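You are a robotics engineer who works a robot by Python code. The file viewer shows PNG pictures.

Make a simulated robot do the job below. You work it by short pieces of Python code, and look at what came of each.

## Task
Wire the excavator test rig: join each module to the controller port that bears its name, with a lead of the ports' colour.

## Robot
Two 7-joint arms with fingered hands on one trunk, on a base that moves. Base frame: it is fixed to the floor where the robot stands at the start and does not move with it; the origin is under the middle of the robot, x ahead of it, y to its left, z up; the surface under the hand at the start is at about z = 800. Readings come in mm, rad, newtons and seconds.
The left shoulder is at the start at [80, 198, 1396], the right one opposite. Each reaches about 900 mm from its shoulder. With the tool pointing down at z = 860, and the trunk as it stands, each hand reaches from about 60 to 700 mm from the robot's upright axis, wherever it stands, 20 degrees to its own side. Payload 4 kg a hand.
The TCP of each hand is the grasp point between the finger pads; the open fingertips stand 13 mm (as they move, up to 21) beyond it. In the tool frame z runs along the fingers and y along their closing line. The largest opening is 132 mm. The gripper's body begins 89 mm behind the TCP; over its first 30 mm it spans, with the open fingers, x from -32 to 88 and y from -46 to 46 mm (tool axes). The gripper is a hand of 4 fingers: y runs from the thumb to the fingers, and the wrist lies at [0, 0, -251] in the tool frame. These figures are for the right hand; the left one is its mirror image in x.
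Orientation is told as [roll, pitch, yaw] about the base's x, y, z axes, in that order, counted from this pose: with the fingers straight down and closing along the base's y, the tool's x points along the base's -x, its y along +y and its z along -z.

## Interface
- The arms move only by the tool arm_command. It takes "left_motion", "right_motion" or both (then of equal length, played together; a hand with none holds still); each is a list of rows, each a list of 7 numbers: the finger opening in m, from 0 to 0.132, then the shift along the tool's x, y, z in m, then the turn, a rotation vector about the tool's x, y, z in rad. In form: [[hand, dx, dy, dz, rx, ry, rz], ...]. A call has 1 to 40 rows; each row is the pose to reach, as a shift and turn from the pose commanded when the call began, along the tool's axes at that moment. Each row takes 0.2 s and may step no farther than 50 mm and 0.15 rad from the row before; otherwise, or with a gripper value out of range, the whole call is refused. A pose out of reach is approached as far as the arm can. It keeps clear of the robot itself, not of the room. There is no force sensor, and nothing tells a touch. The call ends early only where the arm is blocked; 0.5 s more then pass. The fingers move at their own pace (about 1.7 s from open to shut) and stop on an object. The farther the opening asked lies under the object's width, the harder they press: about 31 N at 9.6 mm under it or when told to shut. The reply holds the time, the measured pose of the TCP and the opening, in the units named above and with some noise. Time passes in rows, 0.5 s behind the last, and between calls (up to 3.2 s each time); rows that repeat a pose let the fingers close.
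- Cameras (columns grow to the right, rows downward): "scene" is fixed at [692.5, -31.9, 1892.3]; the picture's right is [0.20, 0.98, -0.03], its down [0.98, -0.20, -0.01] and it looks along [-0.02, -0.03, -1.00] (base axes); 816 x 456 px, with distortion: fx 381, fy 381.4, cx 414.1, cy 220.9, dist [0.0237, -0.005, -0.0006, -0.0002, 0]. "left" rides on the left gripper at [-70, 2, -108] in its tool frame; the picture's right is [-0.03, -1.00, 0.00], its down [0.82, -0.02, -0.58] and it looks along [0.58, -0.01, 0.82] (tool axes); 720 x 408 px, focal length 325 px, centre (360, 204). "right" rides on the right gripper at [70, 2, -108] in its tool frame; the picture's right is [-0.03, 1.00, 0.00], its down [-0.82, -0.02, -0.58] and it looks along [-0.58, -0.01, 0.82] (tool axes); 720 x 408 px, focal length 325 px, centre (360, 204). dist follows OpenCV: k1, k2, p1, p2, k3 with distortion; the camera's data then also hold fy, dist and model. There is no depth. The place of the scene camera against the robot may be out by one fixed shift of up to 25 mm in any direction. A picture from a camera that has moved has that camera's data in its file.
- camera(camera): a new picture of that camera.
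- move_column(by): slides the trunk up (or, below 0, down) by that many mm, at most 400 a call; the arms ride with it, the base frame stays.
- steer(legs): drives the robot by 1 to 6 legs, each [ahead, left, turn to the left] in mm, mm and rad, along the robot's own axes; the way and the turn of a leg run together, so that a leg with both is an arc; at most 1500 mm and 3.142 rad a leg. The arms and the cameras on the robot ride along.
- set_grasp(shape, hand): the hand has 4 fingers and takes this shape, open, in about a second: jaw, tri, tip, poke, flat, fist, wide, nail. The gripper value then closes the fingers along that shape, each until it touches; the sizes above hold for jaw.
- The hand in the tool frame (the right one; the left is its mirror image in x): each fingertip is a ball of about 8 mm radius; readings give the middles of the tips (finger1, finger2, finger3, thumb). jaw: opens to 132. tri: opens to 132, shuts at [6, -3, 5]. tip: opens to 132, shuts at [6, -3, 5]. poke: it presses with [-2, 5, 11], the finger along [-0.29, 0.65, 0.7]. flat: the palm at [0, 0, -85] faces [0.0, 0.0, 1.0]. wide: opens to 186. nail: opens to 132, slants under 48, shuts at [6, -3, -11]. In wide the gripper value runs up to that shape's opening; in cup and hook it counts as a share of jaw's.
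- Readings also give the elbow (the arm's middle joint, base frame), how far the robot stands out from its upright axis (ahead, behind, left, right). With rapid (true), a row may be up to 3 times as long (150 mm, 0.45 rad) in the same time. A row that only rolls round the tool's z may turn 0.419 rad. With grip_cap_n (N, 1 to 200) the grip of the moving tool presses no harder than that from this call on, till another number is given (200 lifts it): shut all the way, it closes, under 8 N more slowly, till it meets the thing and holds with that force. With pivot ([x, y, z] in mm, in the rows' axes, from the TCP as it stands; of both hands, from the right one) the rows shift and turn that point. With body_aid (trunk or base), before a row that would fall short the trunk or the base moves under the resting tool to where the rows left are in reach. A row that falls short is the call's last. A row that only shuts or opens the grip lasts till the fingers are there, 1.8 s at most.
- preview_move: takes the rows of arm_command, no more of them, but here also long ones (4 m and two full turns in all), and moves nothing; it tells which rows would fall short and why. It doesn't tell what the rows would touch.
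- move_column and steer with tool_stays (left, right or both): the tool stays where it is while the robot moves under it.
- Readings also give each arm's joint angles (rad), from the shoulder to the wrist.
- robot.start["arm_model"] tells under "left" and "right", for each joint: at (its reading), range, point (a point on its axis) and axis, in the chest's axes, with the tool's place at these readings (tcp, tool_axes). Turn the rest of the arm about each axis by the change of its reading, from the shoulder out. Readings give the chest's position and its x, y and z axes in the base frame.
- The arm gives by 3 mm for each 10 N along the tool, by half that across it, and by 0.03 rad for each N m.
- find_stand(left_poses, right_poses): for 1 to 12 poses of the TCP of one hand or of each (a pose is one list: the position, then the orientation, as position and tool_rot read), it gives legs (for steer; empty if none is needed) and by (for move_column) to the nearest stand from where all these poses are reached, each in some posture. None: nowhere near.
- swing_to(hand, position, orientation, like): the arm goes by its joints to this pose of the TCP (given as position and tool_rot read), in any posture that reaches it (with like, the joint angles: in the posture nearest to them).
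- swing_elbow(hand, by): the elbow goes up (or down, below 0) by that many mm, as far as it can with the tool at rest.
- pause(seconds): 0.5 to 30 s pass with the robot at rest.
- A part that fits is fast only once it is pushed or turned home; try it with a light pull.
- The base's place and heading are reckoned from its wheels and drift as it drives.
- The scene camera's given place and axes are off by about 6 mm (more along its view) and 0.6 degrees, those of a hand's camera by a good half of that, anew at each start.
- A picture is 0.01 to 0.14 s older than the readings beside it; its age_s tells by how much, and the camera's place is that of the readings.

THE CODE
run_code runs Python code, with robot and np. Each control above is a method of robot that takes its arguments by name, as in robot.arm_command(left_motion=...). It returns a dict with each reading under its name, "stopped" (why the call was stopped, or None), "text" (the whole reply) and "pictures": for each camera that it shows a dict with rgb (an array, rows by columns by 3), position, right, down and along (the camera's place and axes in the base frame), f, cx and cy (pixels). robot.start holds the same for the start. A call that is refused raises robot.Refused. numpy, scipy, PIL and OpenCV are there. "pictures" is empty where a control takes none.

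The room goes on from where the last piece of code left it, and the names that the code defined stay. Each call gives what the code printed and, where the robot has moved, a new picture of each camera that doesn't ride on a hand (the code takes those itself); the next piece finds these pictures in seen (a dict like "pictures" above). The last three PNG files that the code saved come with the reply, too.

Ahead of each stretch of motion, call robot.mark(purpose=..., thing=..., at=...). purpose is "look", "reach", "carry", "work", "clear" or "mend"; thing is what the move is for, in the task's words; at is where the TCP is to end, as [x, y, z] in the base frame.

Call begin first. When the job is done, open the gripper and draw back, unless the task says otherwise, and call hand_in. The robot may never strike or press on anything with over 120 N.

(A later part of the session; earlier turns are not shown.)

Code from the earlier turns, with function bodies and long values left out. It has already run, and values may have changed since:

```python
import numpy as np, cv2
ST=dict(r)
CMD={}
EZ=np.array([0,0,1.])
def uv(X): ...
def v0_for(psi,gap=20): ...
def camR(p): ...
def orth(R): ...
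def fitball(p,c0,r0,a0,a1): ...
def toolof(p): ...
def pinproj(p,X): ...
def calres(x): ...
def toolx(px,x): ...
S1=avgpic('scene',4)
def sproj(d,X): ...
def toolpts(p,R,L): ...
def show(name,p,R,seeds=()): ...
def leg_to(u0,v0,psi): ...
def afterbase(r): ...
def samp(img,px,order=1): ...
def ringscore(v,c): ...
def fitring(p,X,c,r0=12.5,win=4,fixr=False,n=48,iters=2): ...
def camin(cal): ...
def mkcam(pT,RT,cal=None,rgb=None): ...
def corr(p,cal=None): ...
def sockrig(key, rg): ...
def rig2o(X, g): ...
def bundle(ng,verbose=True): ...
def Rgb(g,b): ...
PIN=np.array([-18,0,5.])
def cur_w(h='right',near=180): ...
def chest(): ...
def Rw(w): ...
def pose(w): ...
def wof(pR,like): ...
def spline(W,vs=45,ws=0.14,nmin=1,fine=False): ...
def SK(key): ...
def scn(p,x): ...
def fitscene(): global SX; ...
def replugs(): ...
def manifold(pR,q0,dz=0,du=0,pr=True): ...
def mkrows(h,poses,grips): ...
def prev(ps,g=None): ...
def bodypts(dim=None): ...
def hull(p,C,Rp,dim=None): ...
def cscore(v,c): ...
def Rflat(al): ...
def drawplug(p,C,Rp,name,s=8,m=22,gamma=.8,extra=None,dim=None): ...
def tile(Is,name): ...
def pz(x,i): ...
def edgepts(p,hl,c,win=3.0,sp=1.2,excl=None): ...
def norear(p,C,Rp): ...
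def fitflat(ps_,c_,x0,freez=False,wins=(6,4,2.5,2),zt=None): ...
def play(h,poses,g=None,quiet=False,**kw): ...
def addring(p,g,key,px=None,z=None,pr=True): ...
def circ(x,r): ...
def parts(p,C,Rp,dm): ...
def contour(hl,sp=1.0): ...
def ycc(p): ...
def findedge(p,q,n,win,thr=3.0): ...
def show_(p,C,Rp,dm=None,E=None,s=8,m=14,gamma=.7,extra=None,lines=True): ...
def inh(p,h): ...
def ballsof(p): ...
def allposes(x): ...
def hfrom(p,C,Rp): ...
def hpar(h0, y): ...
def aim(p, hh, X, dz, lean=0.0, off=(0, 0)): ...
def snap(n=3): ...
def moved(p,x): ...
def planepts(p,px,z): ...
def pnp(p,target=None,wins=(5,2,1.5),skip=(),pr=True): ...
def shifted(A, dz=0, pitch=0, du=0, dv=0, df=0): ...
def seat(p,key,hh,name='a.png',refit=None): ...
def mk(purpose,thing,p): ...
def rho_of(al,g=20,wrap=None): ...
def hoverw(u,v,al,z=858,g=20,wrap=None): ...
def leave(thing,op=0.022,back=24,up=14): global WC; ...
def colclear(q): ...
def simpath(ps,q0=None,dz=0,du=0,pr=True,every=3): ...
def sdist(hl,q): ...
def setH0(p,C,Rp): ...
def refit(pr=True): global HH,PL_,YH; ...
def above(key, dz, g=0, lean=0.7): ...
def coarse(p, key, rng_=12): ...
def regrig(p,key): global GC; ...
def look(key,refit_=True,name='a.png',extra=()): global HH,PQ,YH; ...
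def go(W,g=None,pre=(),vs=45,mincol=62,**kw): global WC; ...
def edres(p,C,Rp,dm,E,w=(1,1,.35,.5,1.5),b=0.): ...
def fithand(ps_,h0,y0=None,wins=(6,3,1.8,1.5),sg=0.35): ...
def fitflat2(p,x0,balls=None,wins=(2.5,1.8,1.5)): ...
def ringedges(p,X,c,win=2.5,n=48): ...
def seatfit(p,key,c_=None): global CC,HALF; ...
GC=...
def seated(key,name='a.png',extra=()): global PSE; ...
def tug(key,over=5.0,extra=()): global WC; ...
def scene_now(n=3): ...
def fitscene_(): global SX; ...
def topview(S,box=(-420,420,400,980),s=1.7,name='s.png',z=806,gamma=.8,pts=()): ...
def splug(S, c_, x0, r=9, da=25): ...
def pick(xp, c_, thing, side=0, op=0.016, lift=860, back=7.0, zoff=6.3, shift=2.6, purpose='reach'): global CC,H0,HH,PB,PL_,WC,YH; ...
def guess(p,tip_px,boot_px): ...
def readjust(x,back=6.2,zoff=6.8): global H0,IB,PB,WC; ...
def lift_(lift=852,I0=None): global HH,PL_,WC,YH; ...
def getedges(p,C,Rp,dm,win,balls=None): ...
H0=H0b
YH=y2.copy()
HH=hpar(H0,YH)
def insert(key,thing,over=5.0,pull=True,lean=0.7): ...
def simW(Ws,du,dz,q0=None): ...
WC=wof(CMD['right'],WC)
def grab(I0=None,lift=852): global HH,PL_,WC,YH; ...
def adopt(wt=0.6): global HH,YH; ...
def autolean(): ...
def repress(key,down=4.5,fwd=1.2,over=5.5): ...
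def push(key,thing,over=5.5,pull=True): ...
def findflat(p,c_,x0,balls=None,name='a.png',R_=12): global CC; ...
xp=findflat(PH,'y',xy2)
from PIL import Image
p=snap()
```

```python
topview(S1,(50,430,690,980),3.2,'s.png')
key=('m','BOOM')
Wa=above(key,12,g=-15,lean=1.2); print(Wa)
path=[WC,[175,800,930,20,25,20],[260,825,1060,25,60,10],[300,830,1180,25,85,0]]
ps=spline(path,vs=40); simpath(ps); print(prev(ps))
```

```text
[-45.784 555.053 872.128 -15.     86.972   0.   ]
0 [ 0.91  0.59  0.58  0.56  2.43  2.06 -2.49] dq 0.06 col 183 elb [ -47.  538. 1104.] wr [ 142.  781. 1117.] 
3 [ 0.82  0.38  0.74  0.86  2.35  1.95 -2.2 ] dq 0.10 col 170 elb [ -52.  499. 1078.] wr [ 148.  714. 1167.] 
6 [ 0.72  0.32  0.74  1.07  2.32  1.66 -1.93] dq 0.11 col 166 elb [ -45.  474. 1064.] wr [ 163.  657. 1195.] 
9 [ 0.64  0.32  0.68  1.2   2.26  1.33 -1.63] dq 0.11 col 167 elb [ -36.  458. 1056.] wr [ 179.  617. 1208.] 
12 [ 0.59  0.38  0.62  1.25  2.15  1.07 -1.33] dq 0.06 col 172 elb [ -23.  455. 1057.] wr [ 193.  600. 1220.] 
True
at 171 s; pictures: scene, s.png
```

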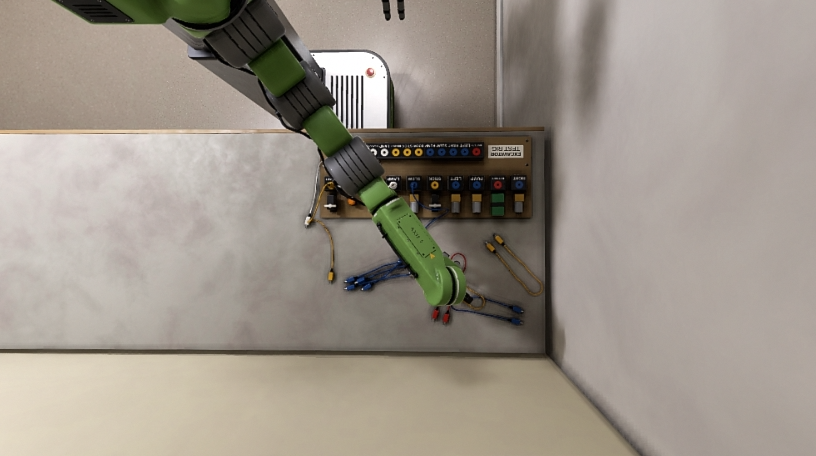

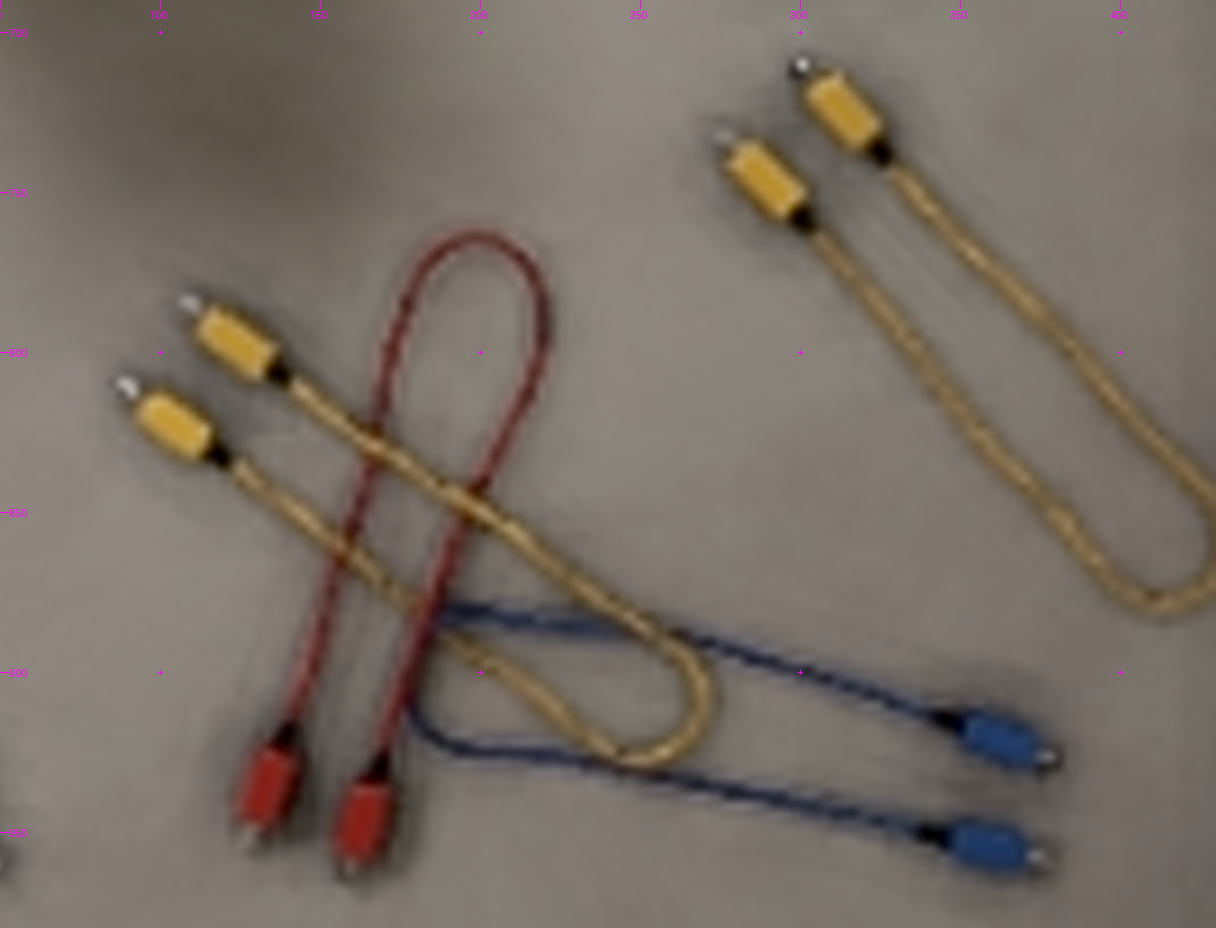

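```python
path=[[180,800,915,22,20,22],[275,825,1010,28,55,10],[345,825,1090,30,80,3],[335,800,1190,25,87,0]]
ps=spline([WC]+path,vs=35); simpath(ps,every=4)
mk('carry','yellow lead',pose(Wa)[0])
go(path,vs=35)
S=scene_now(4); topview(S,(-300,450,380,1030),1.6,'s.png')
p=snap(); Image.fromarray(p['rgb']).save('h.png')
```

```text
0 [ 0.91  0.61  0.57  0.55  2.43  2.06 -2.49] dq 0.05 col 184 elb [ -45.  539. 1106.] wr [ 145.  781. 1120.] 
4 [ 0.77  0.41  0.69  0.92  2.38  1.78 -2.08] dq 0.11 col 173 elb [ -41.  493. 1076.] wr [ 168.  696. 1175.] 
8 [ 0.64  0.37  0.58  1.12  2.36  1.24 -1.61] dq 0.15 col 170 elb [ -34.  461. 1049.] wr [ 195.  631. 1163.] 
12 [ 0.54  0.43  0.5   1.2   2.11  0.96 -1.21] dq 0.07 col 176 elb [ -14.  448. 1051.] wr [ 224.  591. 1183.] 
14 [ 0.5   0.45  0.56  1.23  2.01  1.08 -1.24] dq 0.05 col 177 elb [  -4.  443. 1062.] wr [ 227.  569. 1221.] 
t 174.6 pinch [ 334.1  800.6 1187.8] err [-0.9  0.6 -2.2] [-0.004  0.002 -0.001] q [0.504, 0.435, 0.572, 1.222, 2.012, 1.077, -1.232] zc 1273.2 p1 [  9.8   3.  -11.7   5.5] p2 [  2.2 -10. ]
at 177 s; pictures: scene, s.png, h.png
```

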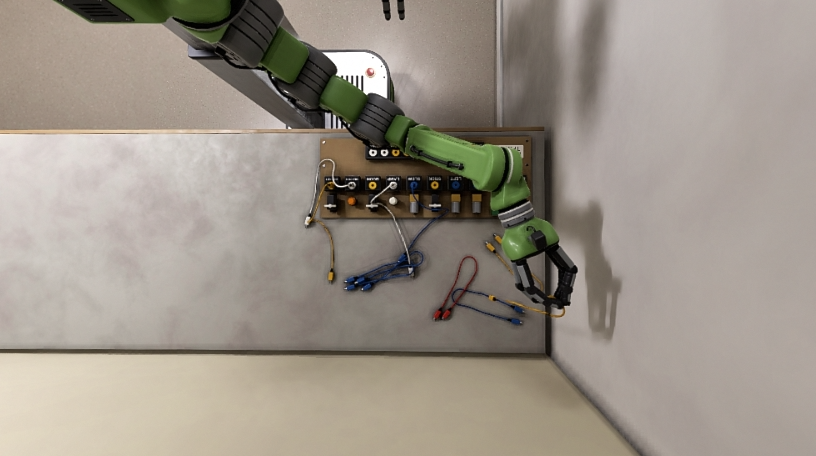

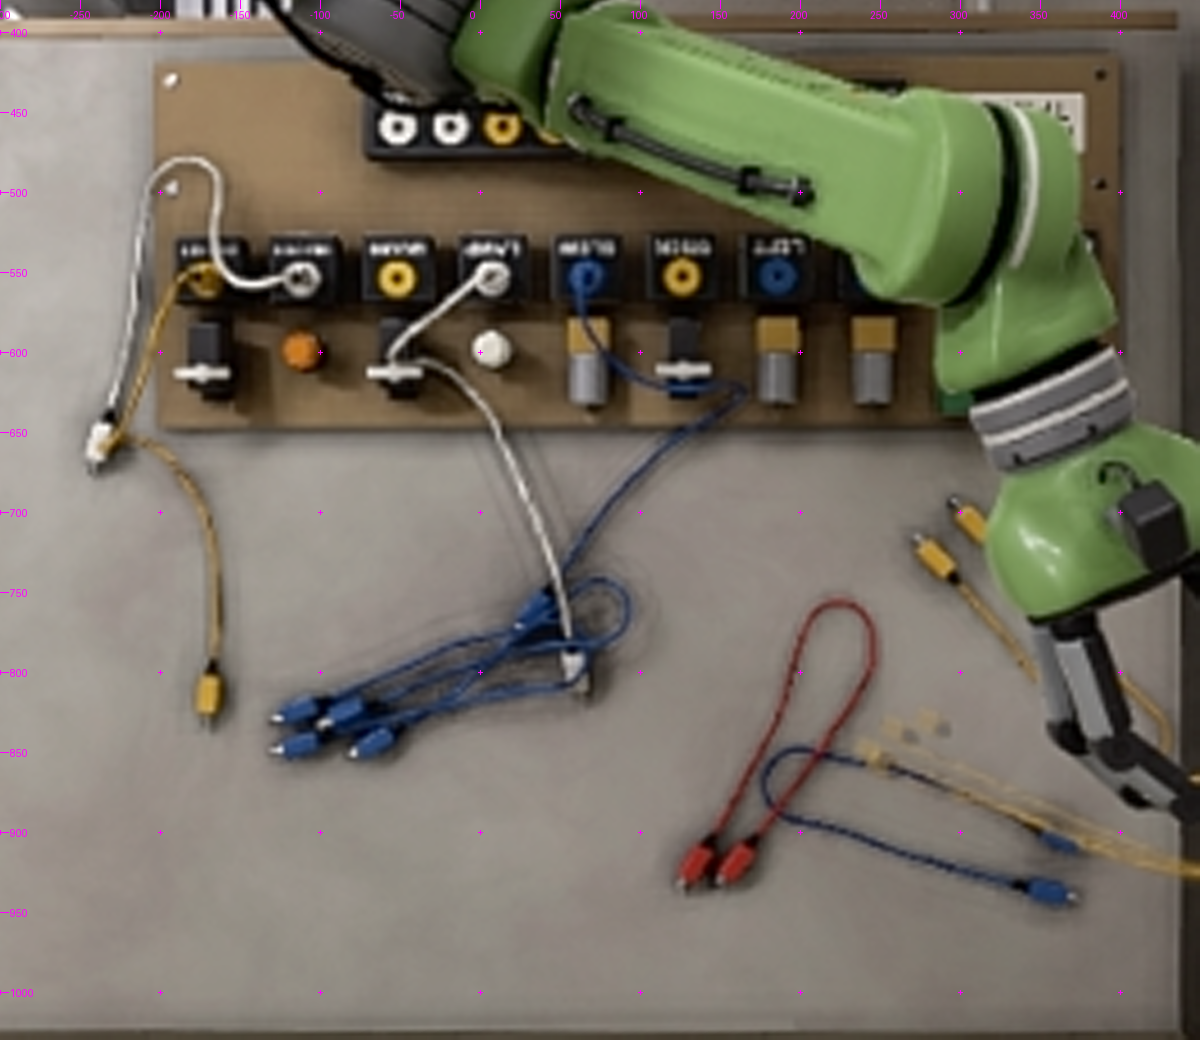

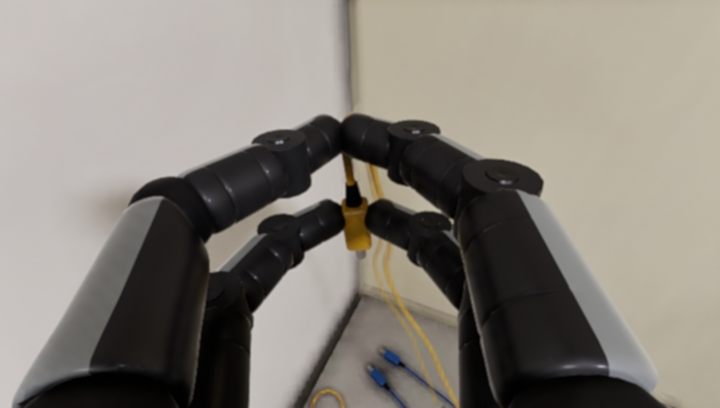

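```python
key=('m','BOOM')
for g in (-15,-20,-25):
    Wa=above(key,12,g=g,lean=1.2)
    path=[[150,785,1205,15,87,0],[-70,765,1185,g/2,87,0],[-92,735,1115,g*.8,87,0],[-78,655,1000,g,87,0],[-52,575,912,g,87,0],Wa]
    ps=spline([WC]+path,vs=40); q,bad,cc,le=simpath(ps,pr=False); print(g,bad,cc,le,q.round(2), simpath([pose(above(key,-15,g=g))],q0=q,pr=False)[1:])
```

```text
-15 0 43.7501303100623 954.0460265132274 [-0.09 -0.5   0.33  1.7   0.67  2.49 -0.91] (np.int64(0), np.float64(81.74556167645076), np.float64(950.6744200395606))
-20 0 50.477165489708405 952.0952405241476 [-0.06 -0.46  0.37  1.62  0.58  2.6  -1.  ] (np.int64(0), np.float64(84.23697487992867), np.float64(948.7807315465514))
-25 0 57.6811654451095 951.4180246916724 [-0.02 -0.42  0.41  1.54  0.46  2.74 -1.12] (np.int64(0), np.float64(87.87645123284659), np.float64(948.0432395877124))
at 177 s; pictures: none, as the robot has not moved
```

```python
print([j['range'] for j in robot.start['arm_model']['right']['joints']] if 'joints' in robot.start['arm_model']['right'] else robot.start['arm_model']['right'].keys())
g=-15; Wa=above(key,12,g=g,lean=1.2)
path=[[150,790,1205,10,87,0],[-55,775,1180,-18,87,0],[-80,745,1115,-25,85,0],[-68,665,1000,-25,84,0],[-48,578,912,-18,86,0],Wa]
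ps=spline([WC]+path,vs=40); q,bad,cc,le=simpath(ps,every=2); print(bad,cc)
```

```text
dict_keys(['at', 'range', 'point', 'axis', 'slides', 'tcp', 'tool_axes'])
0 [ 0.51  0.39  0.61  1.28  2.01  1.12 -1.28] dq 0.05 col 172 elb [ -13.  440. 1056.] wr [ 211.  566. 1225.] 
2 [ 0.55  0.21  0.72  1.46  1.96  1.25 -1.38] dq 0.09 col 158 elb [ -45.  430. 1037.] wr [ 157.  552. 1233.] 
4 [ 0.58  0.06  0.79  1.61  1.86  1.37 -1.45] dq 0.07 col 146 elb [ -74.  419. 1022.] wr [ 110.  540. 1236.] 
6 [ 0.63 -0.06  0.83  1.73  1.73  1.47 -1.48] dq 0.07 col 131 elb [-101.  408. 1010.] wr [  70.  532. 1234.] 
8 [ 0.68 -0.16  0.85  1.82  1.58  1.56 -1.48] dq 0.08 col 116 elb [-124.  398. 1001.] wr [  38.  530. 1226.] 
10 [ 0.71 -0.24  0.82  1.86  1.37  1.68 -1.41] dq 0.13 col 104 elb [-146.  384.  989.] wr [  25.  530. 1198.] 
12 [ 0.64 -0.36  0.72  1.9   1.22  1.78 -1.26] dq 0.08 col 85 elb [-181.  351.  972.] wr [  28.  504. 1137.] 
14 [ 0.49 -0.46  0.63  1.9   1.07  1.91 -1.11] dq 0.08 col 68 elb [-218.  325.  963.] wr [  34.  461. 1076.] 
16 [ 0.3  -0.52  0.55  1.84  0.9   2.12 -1.02] dq 0.11 col 59 elb [-248.  318.  960.] wr [  41.  408. 1017.] 
18 [ 0.06 -0.55  0.47  1.76  0.74  2.35 -0.96] dq 0.12 col 63 elb [-274.  327.  960.] wr [ 32. 343. 957.] 
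20 [-0.09 -0.54  0.4   1.65  0.67  2.49 -0.89] dq 0.04 col 74 elb [-281.  337.  958.] wr [ 20. 309. 904.] 
0 58.2106782655343
at 177 s; pictures: none, as the robot has not moved
```

```python
path[1]=[-62,775,1180,-20,87,0]; path[2]=[-88,745,1115,-27,85,0]; path[3]=[-70,665,1000,-27,84,0]
mk('carry','yellow lead',pose(Wa)[0])
go(path,vs=38,mincol=50)
look(key)
S=scene_now(4); topview(S,(-300,450,380,1030),1.6,'s.png')
```

```text
t 181.9 pinch [-44.  552.9 871.7] err [ 1.7 -2.2 -0.5] [-0.003  0.002  0.004] q [-0.098, -0.552, 0.44, 1.625, 0.66, 2.505, -0.902] zc 1270.4 p1 [  9.8   3.  -11.7   5.5] p2 [  2.2 -10.6]
pnp d [-0.66  0.    0.64] rot [ 0.     0.001 -0.   ] {'mBOOM': (48, np.float64(-0.03))} med 0.04
refit [-0.11 -1.21 -0.13] [-0.4  3.4 -0.8] tip moves [ 0.19 -1.05  0.74]
tip-socket [ 1.2  -2.07 12.18] axis [-3.9 -2.2]
at 182 s; pictures: scene, a.png, s.png
```

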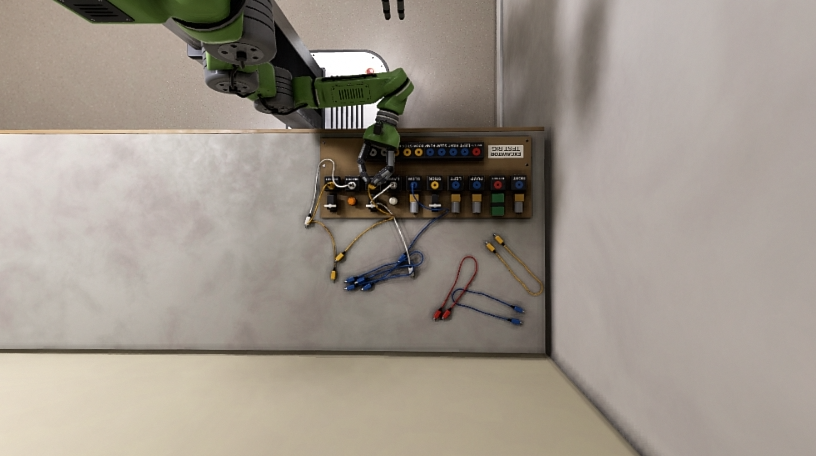

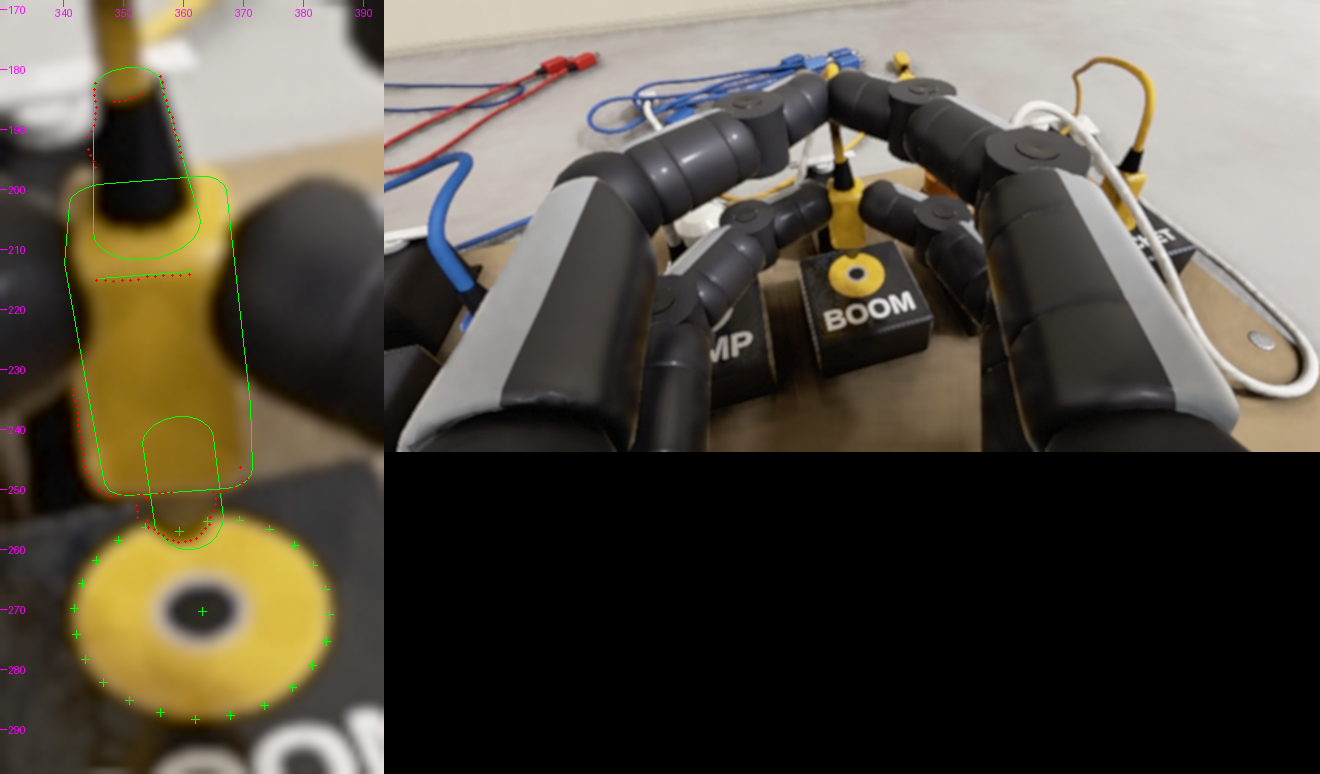

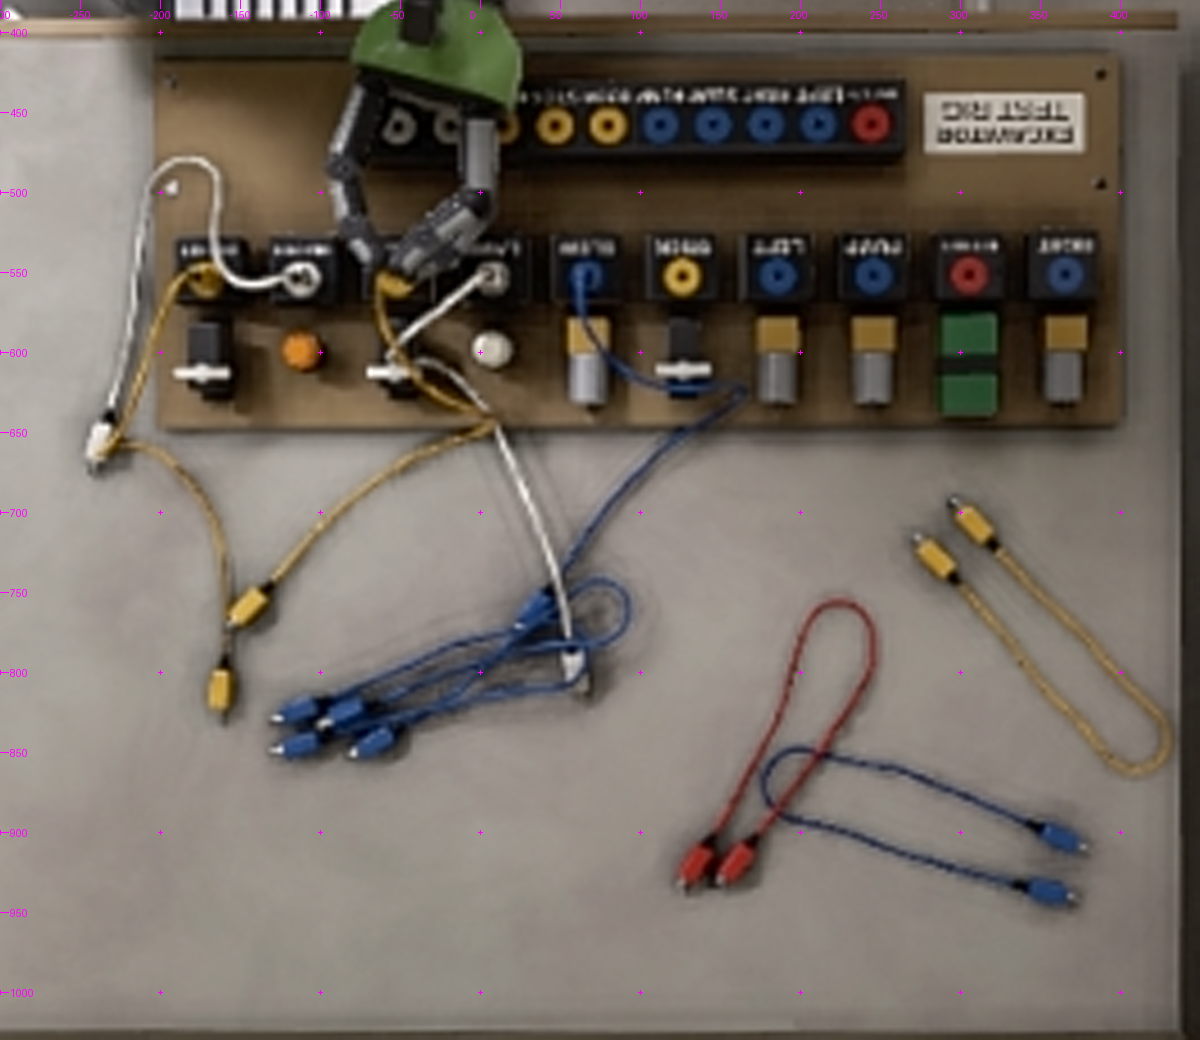

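```python
adopt(); print(autolean()); insert(key,'yellow plug in BOOM module',lean=autolean())
```

```text
0.0
t 183.5 pinch [-49.4 554.3 861.9] err [-0.2 -1.7 -0.5] [-0.001  0.001 -0.001] q [-0.096, -0.548, 0.415, 1.613, 0.679, 2.491, -0.817] zc 1270.4 p1 [  9.8   3.  -11.7   5.5] p2 [  2.2 -10.6]
pnp d [ 0.76 -0.21  0.83] rot [ 0.001  0.001 -0.001] {'mBUCKET': (26, np.float64(0.02)), 'mBOOM': (40, np.float64(-0.01))} med 0.05
tip-socket [-0.71  0.13  2.69] axis [-0.2 -0.2]
t 185.2 pinch [-47.  555.4 850.9] err [ 1.5 -0.7  5.4] [0.001 0.011 0.   ] q [-0.094, -0.531, 0.396, 1.588, 0.717, 2.47, -0.768] zc 1270.4 p1 [  9.8   3.  -11.5   4.8] p2 [ 0.3 -7.4]
hand: tip if no slip [ 0.56 -0.24 -9.18]  boot -0.27 front 1.10 rings 2
t 186.9 pinch [-47.6 554.  852.4] err [ 0.9 -1.9 -2.5] [-0.004  0.002 -0.005] q [-0.096, -0.543, 0.41, 1.606, 0.71, 2.48, -0.798] zc 1269.2 p1 [ 12.6   4.8 -12.7   4.5] p2 [ 0.7 -8.8]
hand: tip if no slip [ 0.37 -0.37 -5.91]  boot 1.89 front 2.50 rings 2
at 187 s; pictures: scene, a.png
```

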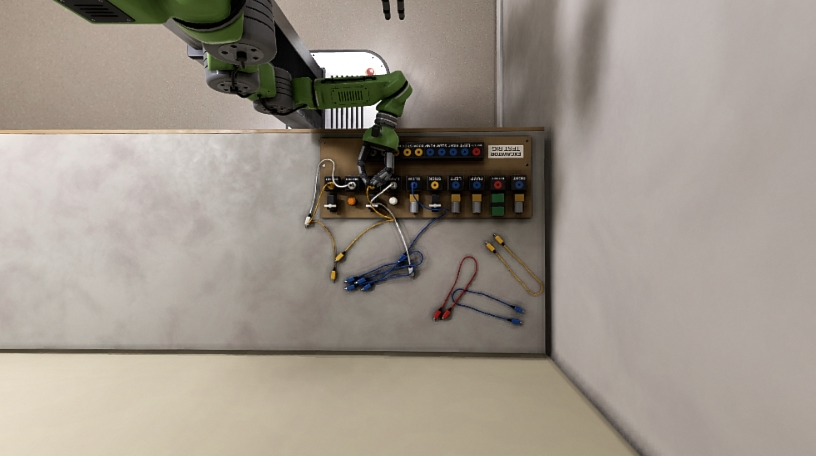

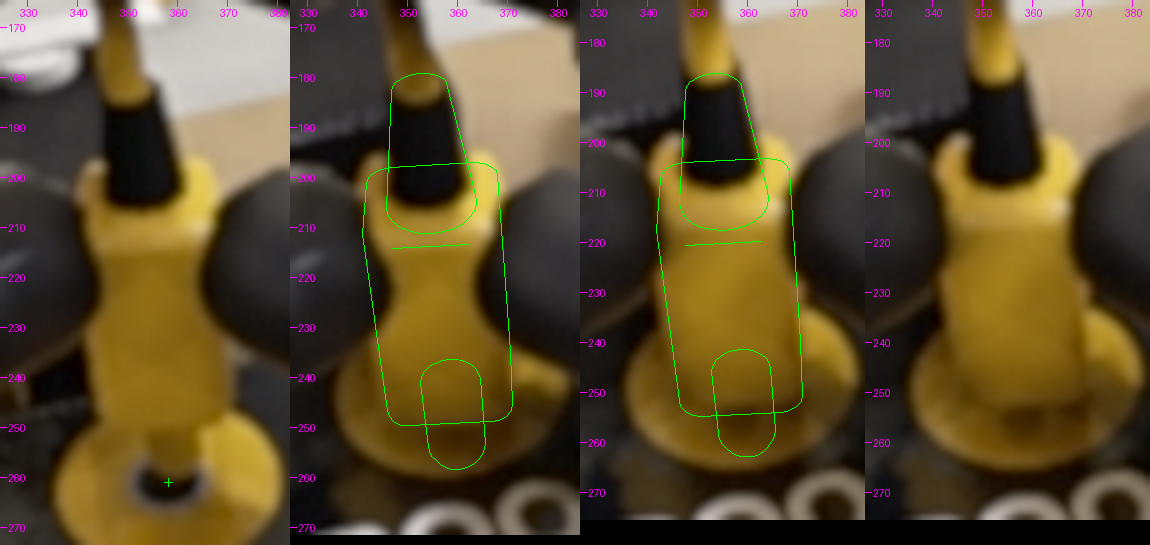

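```python
A=CMD['right']; mk('clear','yellow plug in BOOM module',A[0]); play('right',[A],0.019,grip_cap_n=12)
e,z,I=seated(key)
```

```text
t 187.8 pinch [-47.9 554.3 855. ] err [ 0.6 -1.6  0.1] [-0.003  0.003 -0.004] q [-0.096, -0.543, 0.41, 1.606, 0.71, 2.478, -0.798] zc 1269.2 p1 [ 17.6   6.7 -18.5   5.1] p2 [ 16.6 -18.1]
hand: tip if no slip [ 0.57 -0.65 -4.35]  boot 1.95 front 2.90 rings 2
at 188 s; pictures: scene, a.png
```

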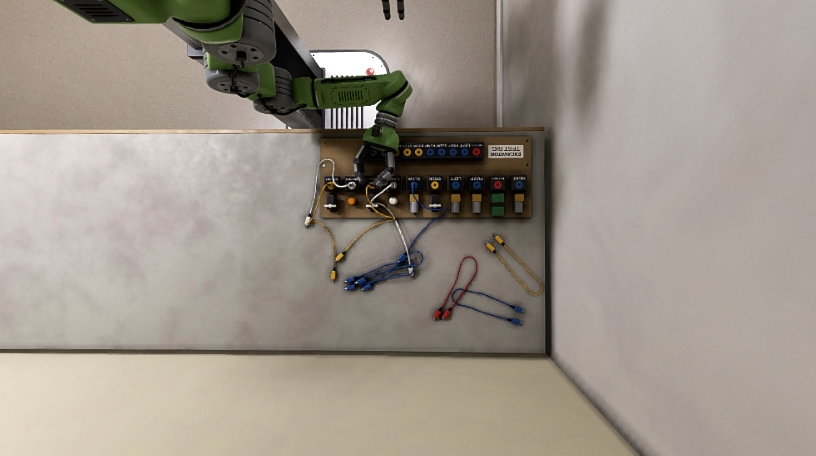

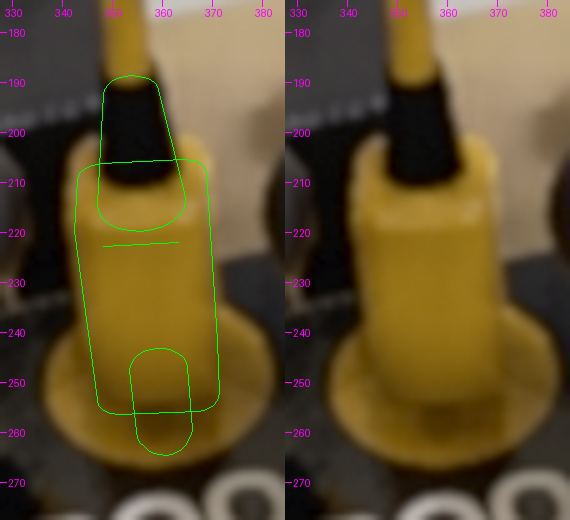

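```python
A=CMD['right']; B=shifted(A,-3.0,df=1.0); mk('work','yellow plug in BOOM module',shifted(B,-8)[0])
play('right',[shifted(A,-1.5,df=.5),B],0.016)
play('right',[B,B,B,B]+[shifted(B,-8.5*t) for t in (.25,.5,.75,1)],0.002,grip_cap_n=200)
e,z,I=seated(key)
A=CMD['right']; play('right',[shifted(A,d) for d in (3,5.5,6)],grip_cap_n=2)
e,z,I2=seated(key,extra=[I])
```

```text
t 188.7 pinch [-47.9 554.5 852.3] err [ 0.9 -2.4  0.4] [-0.002  0.004 -0.004] q [-0.089, -0.541, 0.403, 1.604, 0.723, 2.466, -0.778] zc 1269.2 p1 [ 15.1   4.6 -15.7   4.5] p2 [ 15.2 -14.8]
t 190.9 pinch [-48.  554.6 850.1] err [ 0.7 -2.6  6.6] [ 0.004  0.016 -0.001] q [-0.087, -0.529, 0.393, 1.587, 0.724, 2.454, -0.756] zc 1270.6 p1 [ 9.9  5.5 -9.9  4.2] p2 [ 4.  -5.6]
hand: tip if no slip [ 0.36  1.4  -9.23]  boot -0.43 front 1.15 rings 2
t 192.0 pinch [-47.1 554.7 850.5] err [ 1.6 -2.2  1.1] [ 0.001  0.005 -0.003] q [-0.089, -0.536, 0.4, 1.597, 0.724, 2.461, -0.771] zc 1271.0 p1 [ 12.5   6.  -11.6   5.5] p2 [ 5.6 -6.3]
hand: tip if no slip [ 0.45  0.69 -8.34]  boot 0.06 front 1.30 rings 2
at 192 s; pictures: scene, a.png
```

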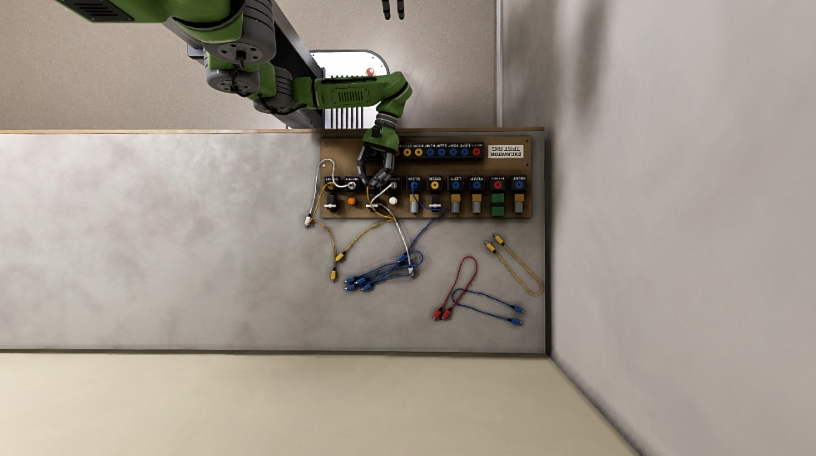

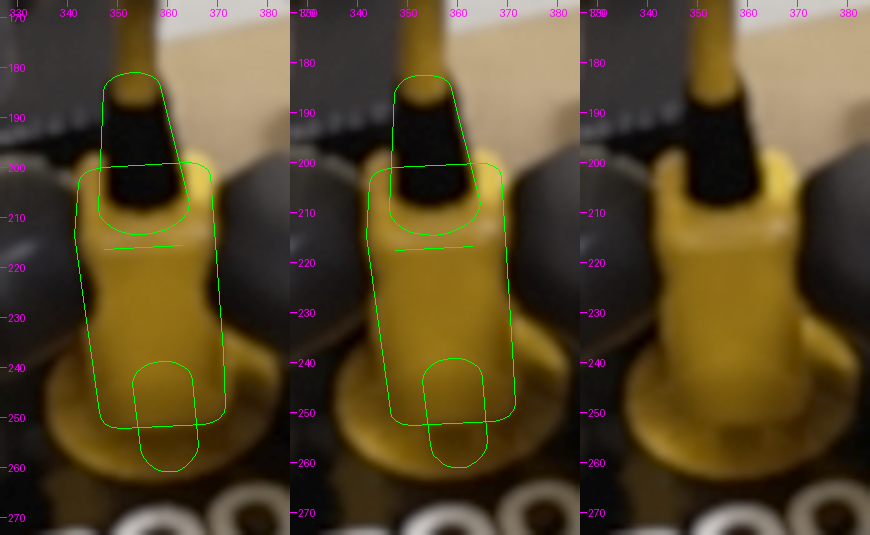

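```python
A=CMD['right']; play('right',[shifted(A,d) for d in (1.5,3.2,5.0)],grip_cap_n=2)
e,z,I3=seated(key,extra=[I2])
```

```text
t 193.0 pinch [-47.8 556.  851.9] err [ 1.  -0.9 -2.5] [-0.002  0.001 -0.005] q [-0.089, -0.545, 0.407, 1.607, 0.723, 2.466, -0.784] zc 1270.2 p1 [ 12.5   6.  -12.7   4.9] p2 [ 5.6 -4.8]
hand: tip if no slip [-0.66  1.27 -6.55]  boot 1.71 front 2.50 rings 2
at 193 s; pictures: scene, a.png
```

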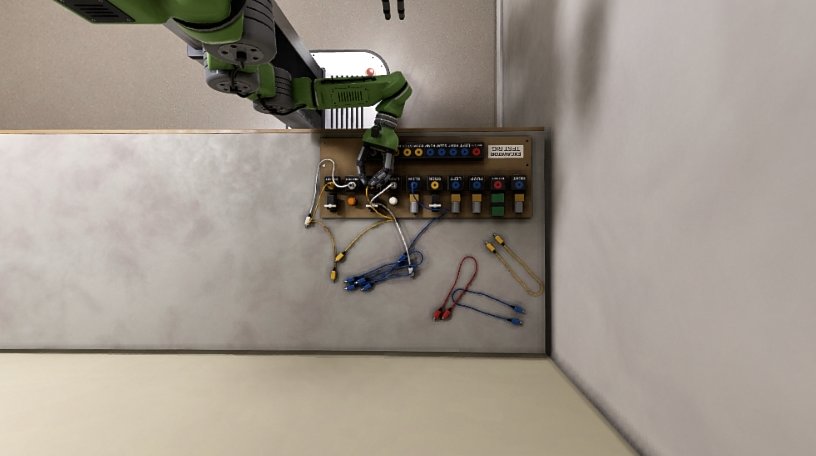

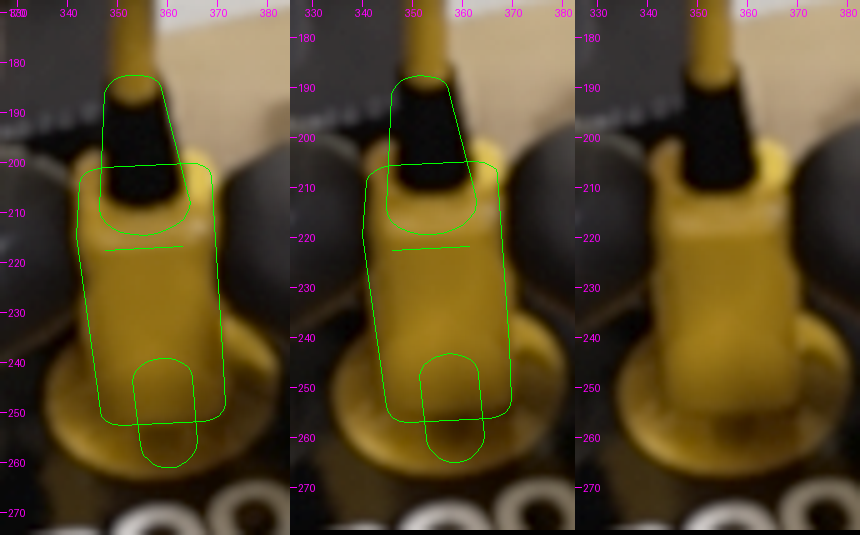

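```python
A=CMD['right']; play('right',[shifted(A,d) for d in (1.7,3.5)],grip_cap_n=2)
e,z,I4=seated(key,extra=[I3])
```

```text
t 193.8 pinch [-48.1 555.2 857.8] err [ 0.6 -1.6 -0.1] [-0.001  0.001 -0.003] q [-0.093, -0.55, 0.415, 1.618, 0.712, 2.471, -0.801] zc 1270.4 p1 [ 10.1   5.  -11.5   5.2] p2 [ 5.6 -4.8]
hand: tip if no slip [-0.34  0.54 -1.7 ]  boot 1.21 front 2.00 rings 2
at 194 s; pictures: scene, a.png
```

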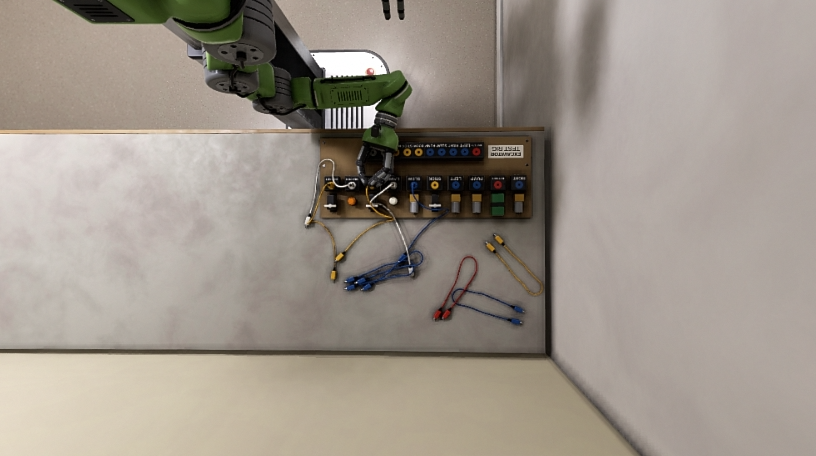

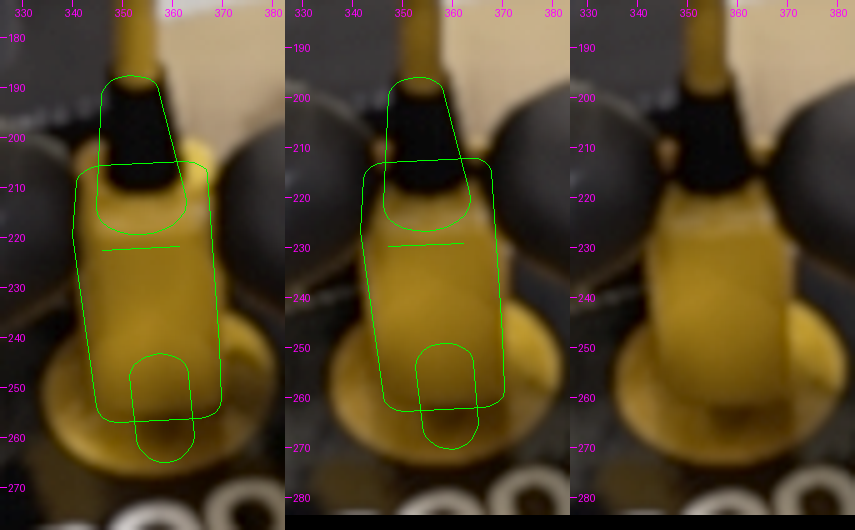

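```python
A=CMD['right']; B=shifted(A,-6.3,df=-0.3); mk('mend','yellow plug in BOOM module',B[0])
play('right',[A,shifted(A,-3),B],0.016,grip_cap_n=200)
play('right',[B,B,B,B],0.002,grip_cap_n=200)
LOG=[]
def logit(tag):
    p=snap(4); q,Cs,Rs,z,gap=seatfit(p,key); zc=uv(CMD['right'][0]+CMD['right'][1]@PIN); zh=uv(q['tool'][0]+q['tool'][1]@PIN); zm=uv(p['tool'][0]+p['tool'][1]@PIN)
    LOG.append((tag,p,q,Cs,Rs)); print(tag,'cmd',zc.round(2),'cam-cmd',(zh-zc).round(2),'meas-cmd',(zm-zc).round(2),'boot %.2f front %.2f'%(z,gap))
logit('grip')
for k in range(3):
    play('right',[shifted(CMD['right'],2.0)],quiet=True); logit('up%d'%(2*k+2))
tile([show_(q,Cs,Rs,None,None,s=5,m=14,lines=False) for t,p,q,Cs,Rs in LOG],'a.png')
```

```text
t 195.4 pinch [-49.9 556.1 851.8] err [-1.2 -0.5  0.2] [-0.003  0.002 -0.002] q [-0.089, -0.541, 0.403, 1.602, 0.724, 2.464, -0.775] zc 1270.3 p1 [ 15.5   5.3 -15.9   5. ] p2 [ 14.6 -16.1]
t 197.1 pinch [-50.  556.6 851.6] err [-1.3 -0.  -0. ] [-0.003  0.003 -0.004] q [-0.087, -0.541, 0.403, 1.602, 0.726, 2.461, -0.773] zc 1270.3 p1 [ 10.4   4.1 -10.2   3.7] p2 [ 3.4 -6.4]
grip cmd [-48.58 556.54 851.66] cam-cmd [-0.21 -0.31  0.45] meas-cmd [-1.44  0.02 -0.04] boot 0.87 front 1.95
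up2 cmd [-48.58 556.54 853.66] cam-cmd [-0.79 -0.65 -1.32] meas-cmd [-1.06 -1.11 -1.65] boot 0.84 front 2.00
up4 cmd [-48.58 556.54 855.66] cam-cmd [-0.34 -0.58 -2.64] meas-cmd [ 0.68 -2.49 -4.14] boot 1.28 front 2.75
up6 cmd [-48.58 556.54 857.66] cam-cmd [ 0.05 -1.12  0.15] meas-cmd [ 0.6  -2.04 -0.35] boot 5.80 front 1.15
at 199 s; pictures: scene, a.png
```

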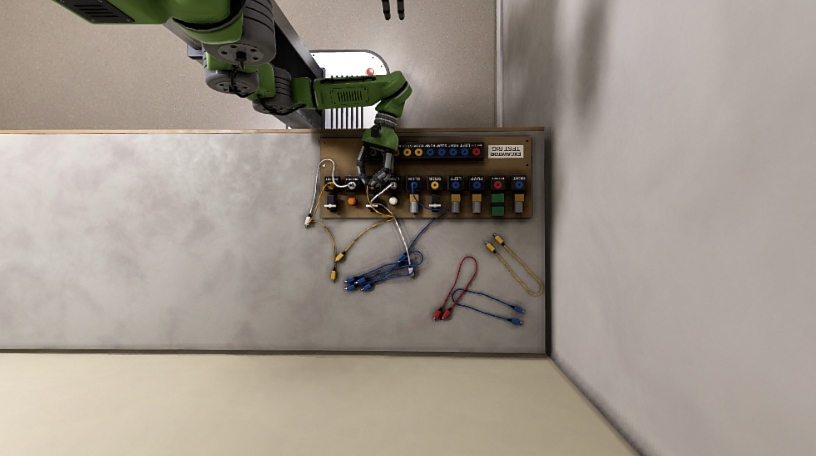

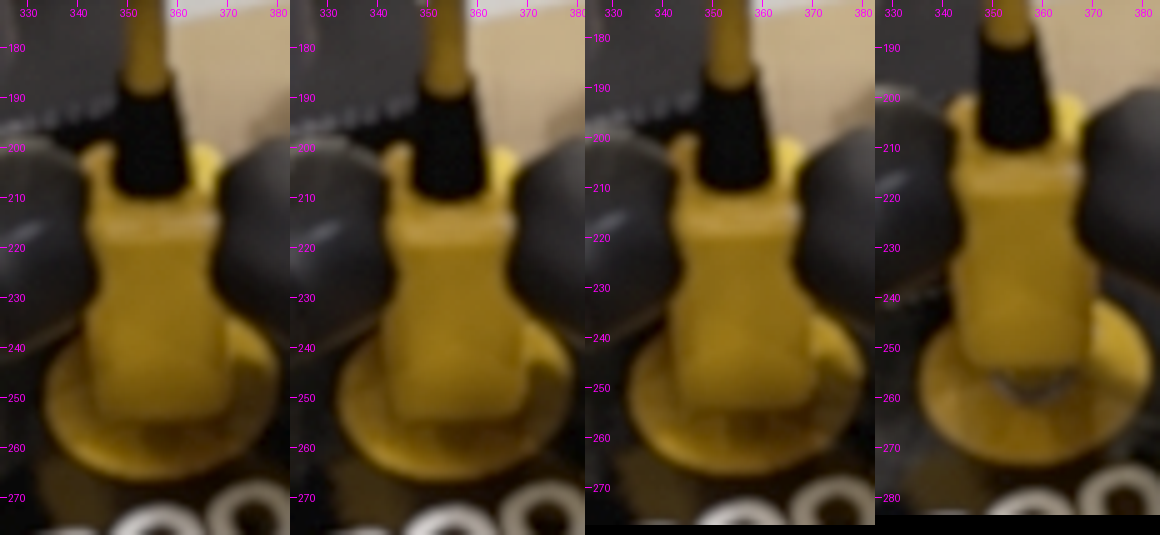

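```python
def tug(key,over=None,extra=(),extra_up=1.7):
    # light pull, limited by its travel: take off the push and go 1.7 mm farther
    global WC
    A=CMD['right']; q=seatfit(PSE,key)[0]; d=float(np.clip(uv((q['tool'][0]+q['tool'][1]@PIN)-(A[0]+A[1]@PIN))[2]-0.3,2,9))
    play('right',[shifted(A,x) for x in (d*.5,d,d+extra_up)],grip_cap_n=12)
    e,z,I=seated(key,extra=extra); q=seatfit(PSE,key)[0]; A=CMD['right']
    print('push gave %.1f, pull gives %.1f'%(d,uv((q['tool'][0]+q['tool'][1]@PIN)-(A[0]+A[1]@PIN))[2])); WC=wof(CMD['right'],WC)
play('right',[shifted(CMD['right'],d) for d in (3,6)])
look(key,True)
```

```text
t 199.3 pinch [-48.7 554.9 863. ] err [-0.1 -1.6 -0.6] [-0.001 -0.001  0.003] q [-0.089, -0.557, 0.424, 1.632, 0.71, 2.47, -0.812] zc 1269.9 p1 [ 10.4   4.1 -10.2   3.7] p2 [ 3.4 -6.4]
pnp d [ 1.14 -0.16  0.96] rot [-0.     0.001  0.   ] {'mBUCKET': (28, np.float64(-0.02)), 'mBOOM': (39, np.float64(-0.01))} med 0.06
refit [-0.39 -0.88 -0.18] [0.1 0.6 1.1] tip moves [-0.39 -0.63 -1.11]
tip-socket [0.59 0.27 3.89] axis [ 0.3 -1.3]
at 199 s; pictures: scene, a.png
```

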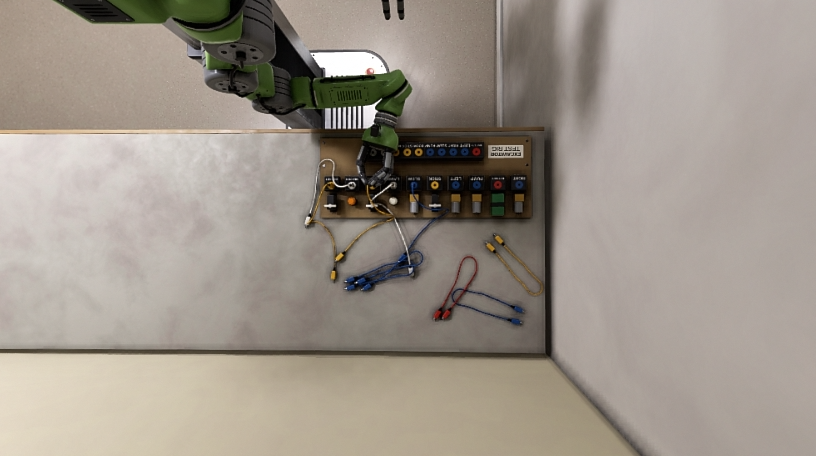

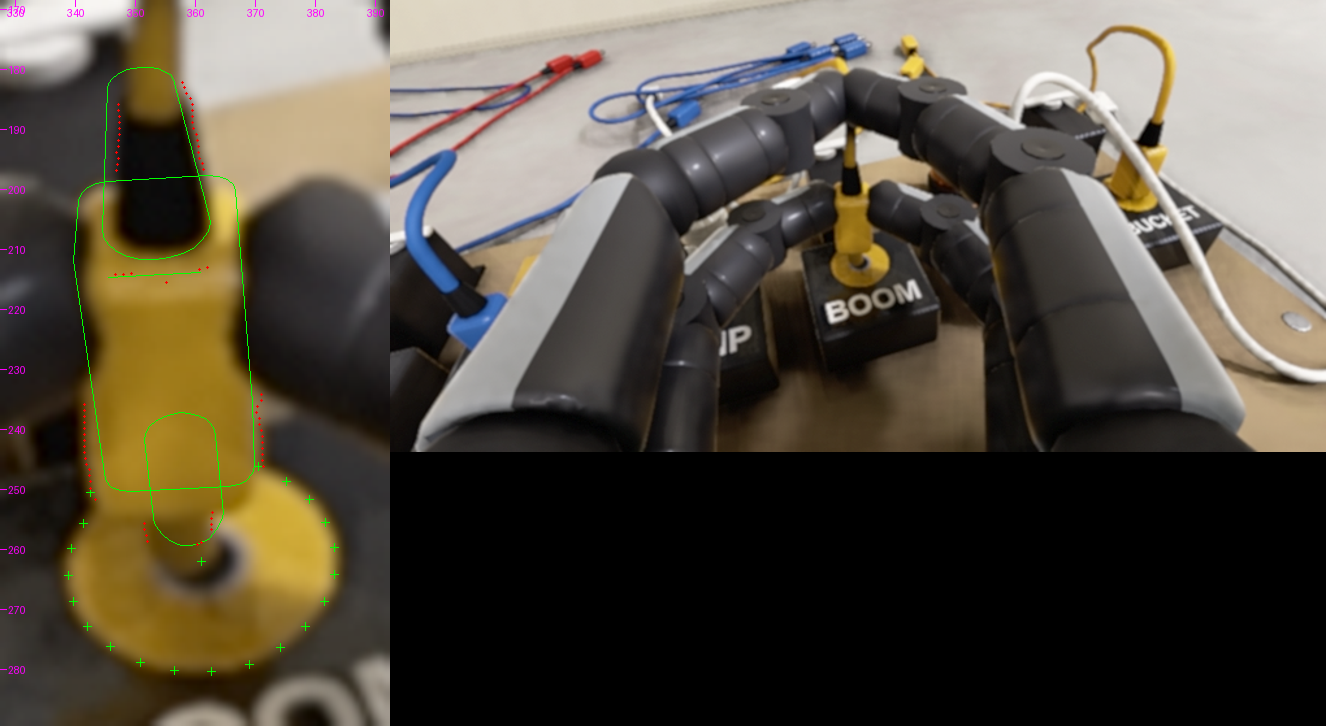

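```python
print(H0,YH)
H0=H0.copy(); H0[0]-=2.0; YH=np.array([YH[0],-0.9,YH[2],0,0,0.03]); HH=hpar(H0,YH)
p=snap(4); YH,HH,E=fithand([p],H0,YH,wins=(3.5,2.5,1.8)); print(YH)
look(key,True)
```

```text
[-25.03    0.372   7.7     0.      0.     -0.036] [-0.163 -1.214 -0.124 -0.004  0.048 -0.015]
[-0.336 -0.749 -0.352 -0.002 -0.042  0.02 ]
pnp d [ 1.13 -0.17  0.95] rot [-0.     0.001  0.001] {'mBUCKET': (28, np.float64(-0.02)), 'mBOOM': (39, np.float64(-0.01))} med 0.06
refit [-0.31 -0.76 -0.35] [-0.1 -2.2  1. ] tip moves [0.04 0.05 0.12]
tip-socket [ 1.97 -2.42  1.66] axis [ 3.5 -5.8]
at 199 s; pictures: a.png
```

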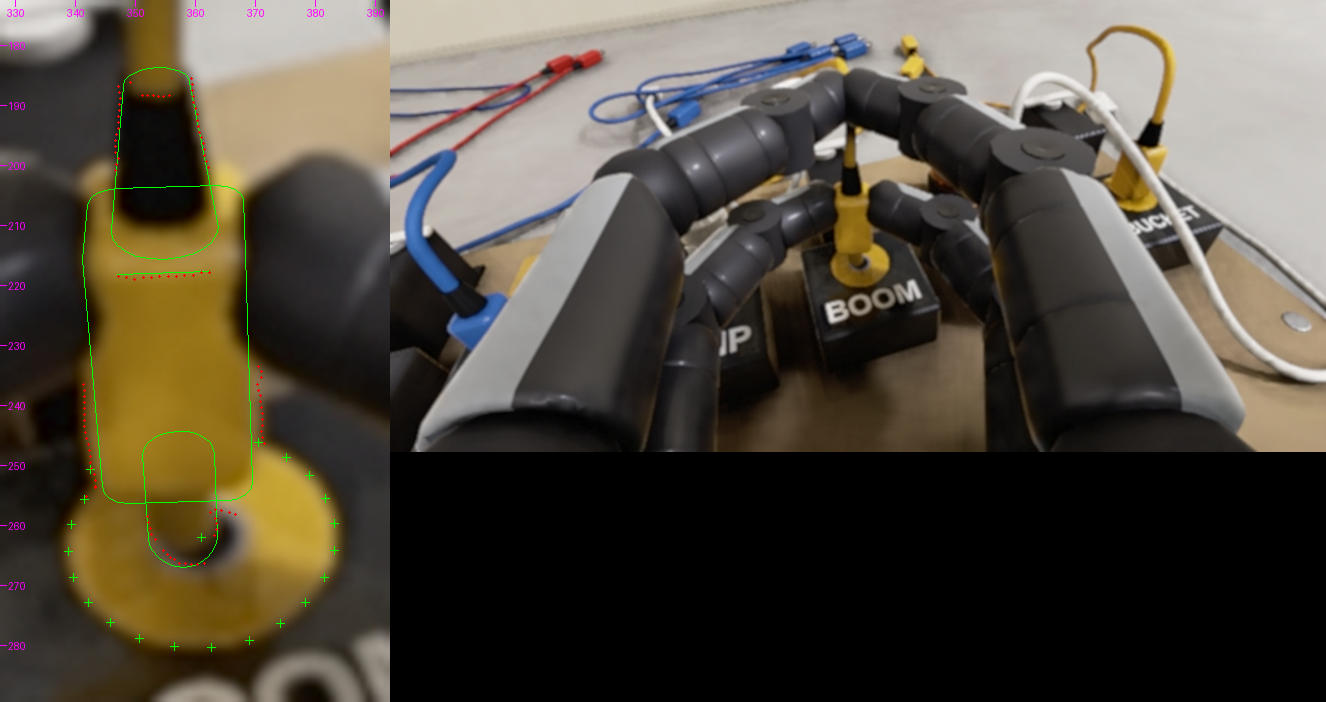

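```python
t,p0,q0,Cs0,Rs0=LOG[0]
HH=hfrom(q0,Cs0+EZ*0.75,Rs0); print(HH); H0=HH.copy(); YH=np.zeros(6)
look(key,False)
```

```text
[-25.399  -0.921   5.576  -0.001   0.068  -0.043]
pnp d [ 1.13 -0.18  0.99] rot [-0.     0.001  0.   ] {'mBUCKET': (28, np.float64(-0.02)), 'mBOOM': (39, np.float64(-0.01))} med 0.06
tip-socket [ 1.43 -1.55  3.74] axis [ 0.4 -0.1]
at 199 s; pictures: a.png
```

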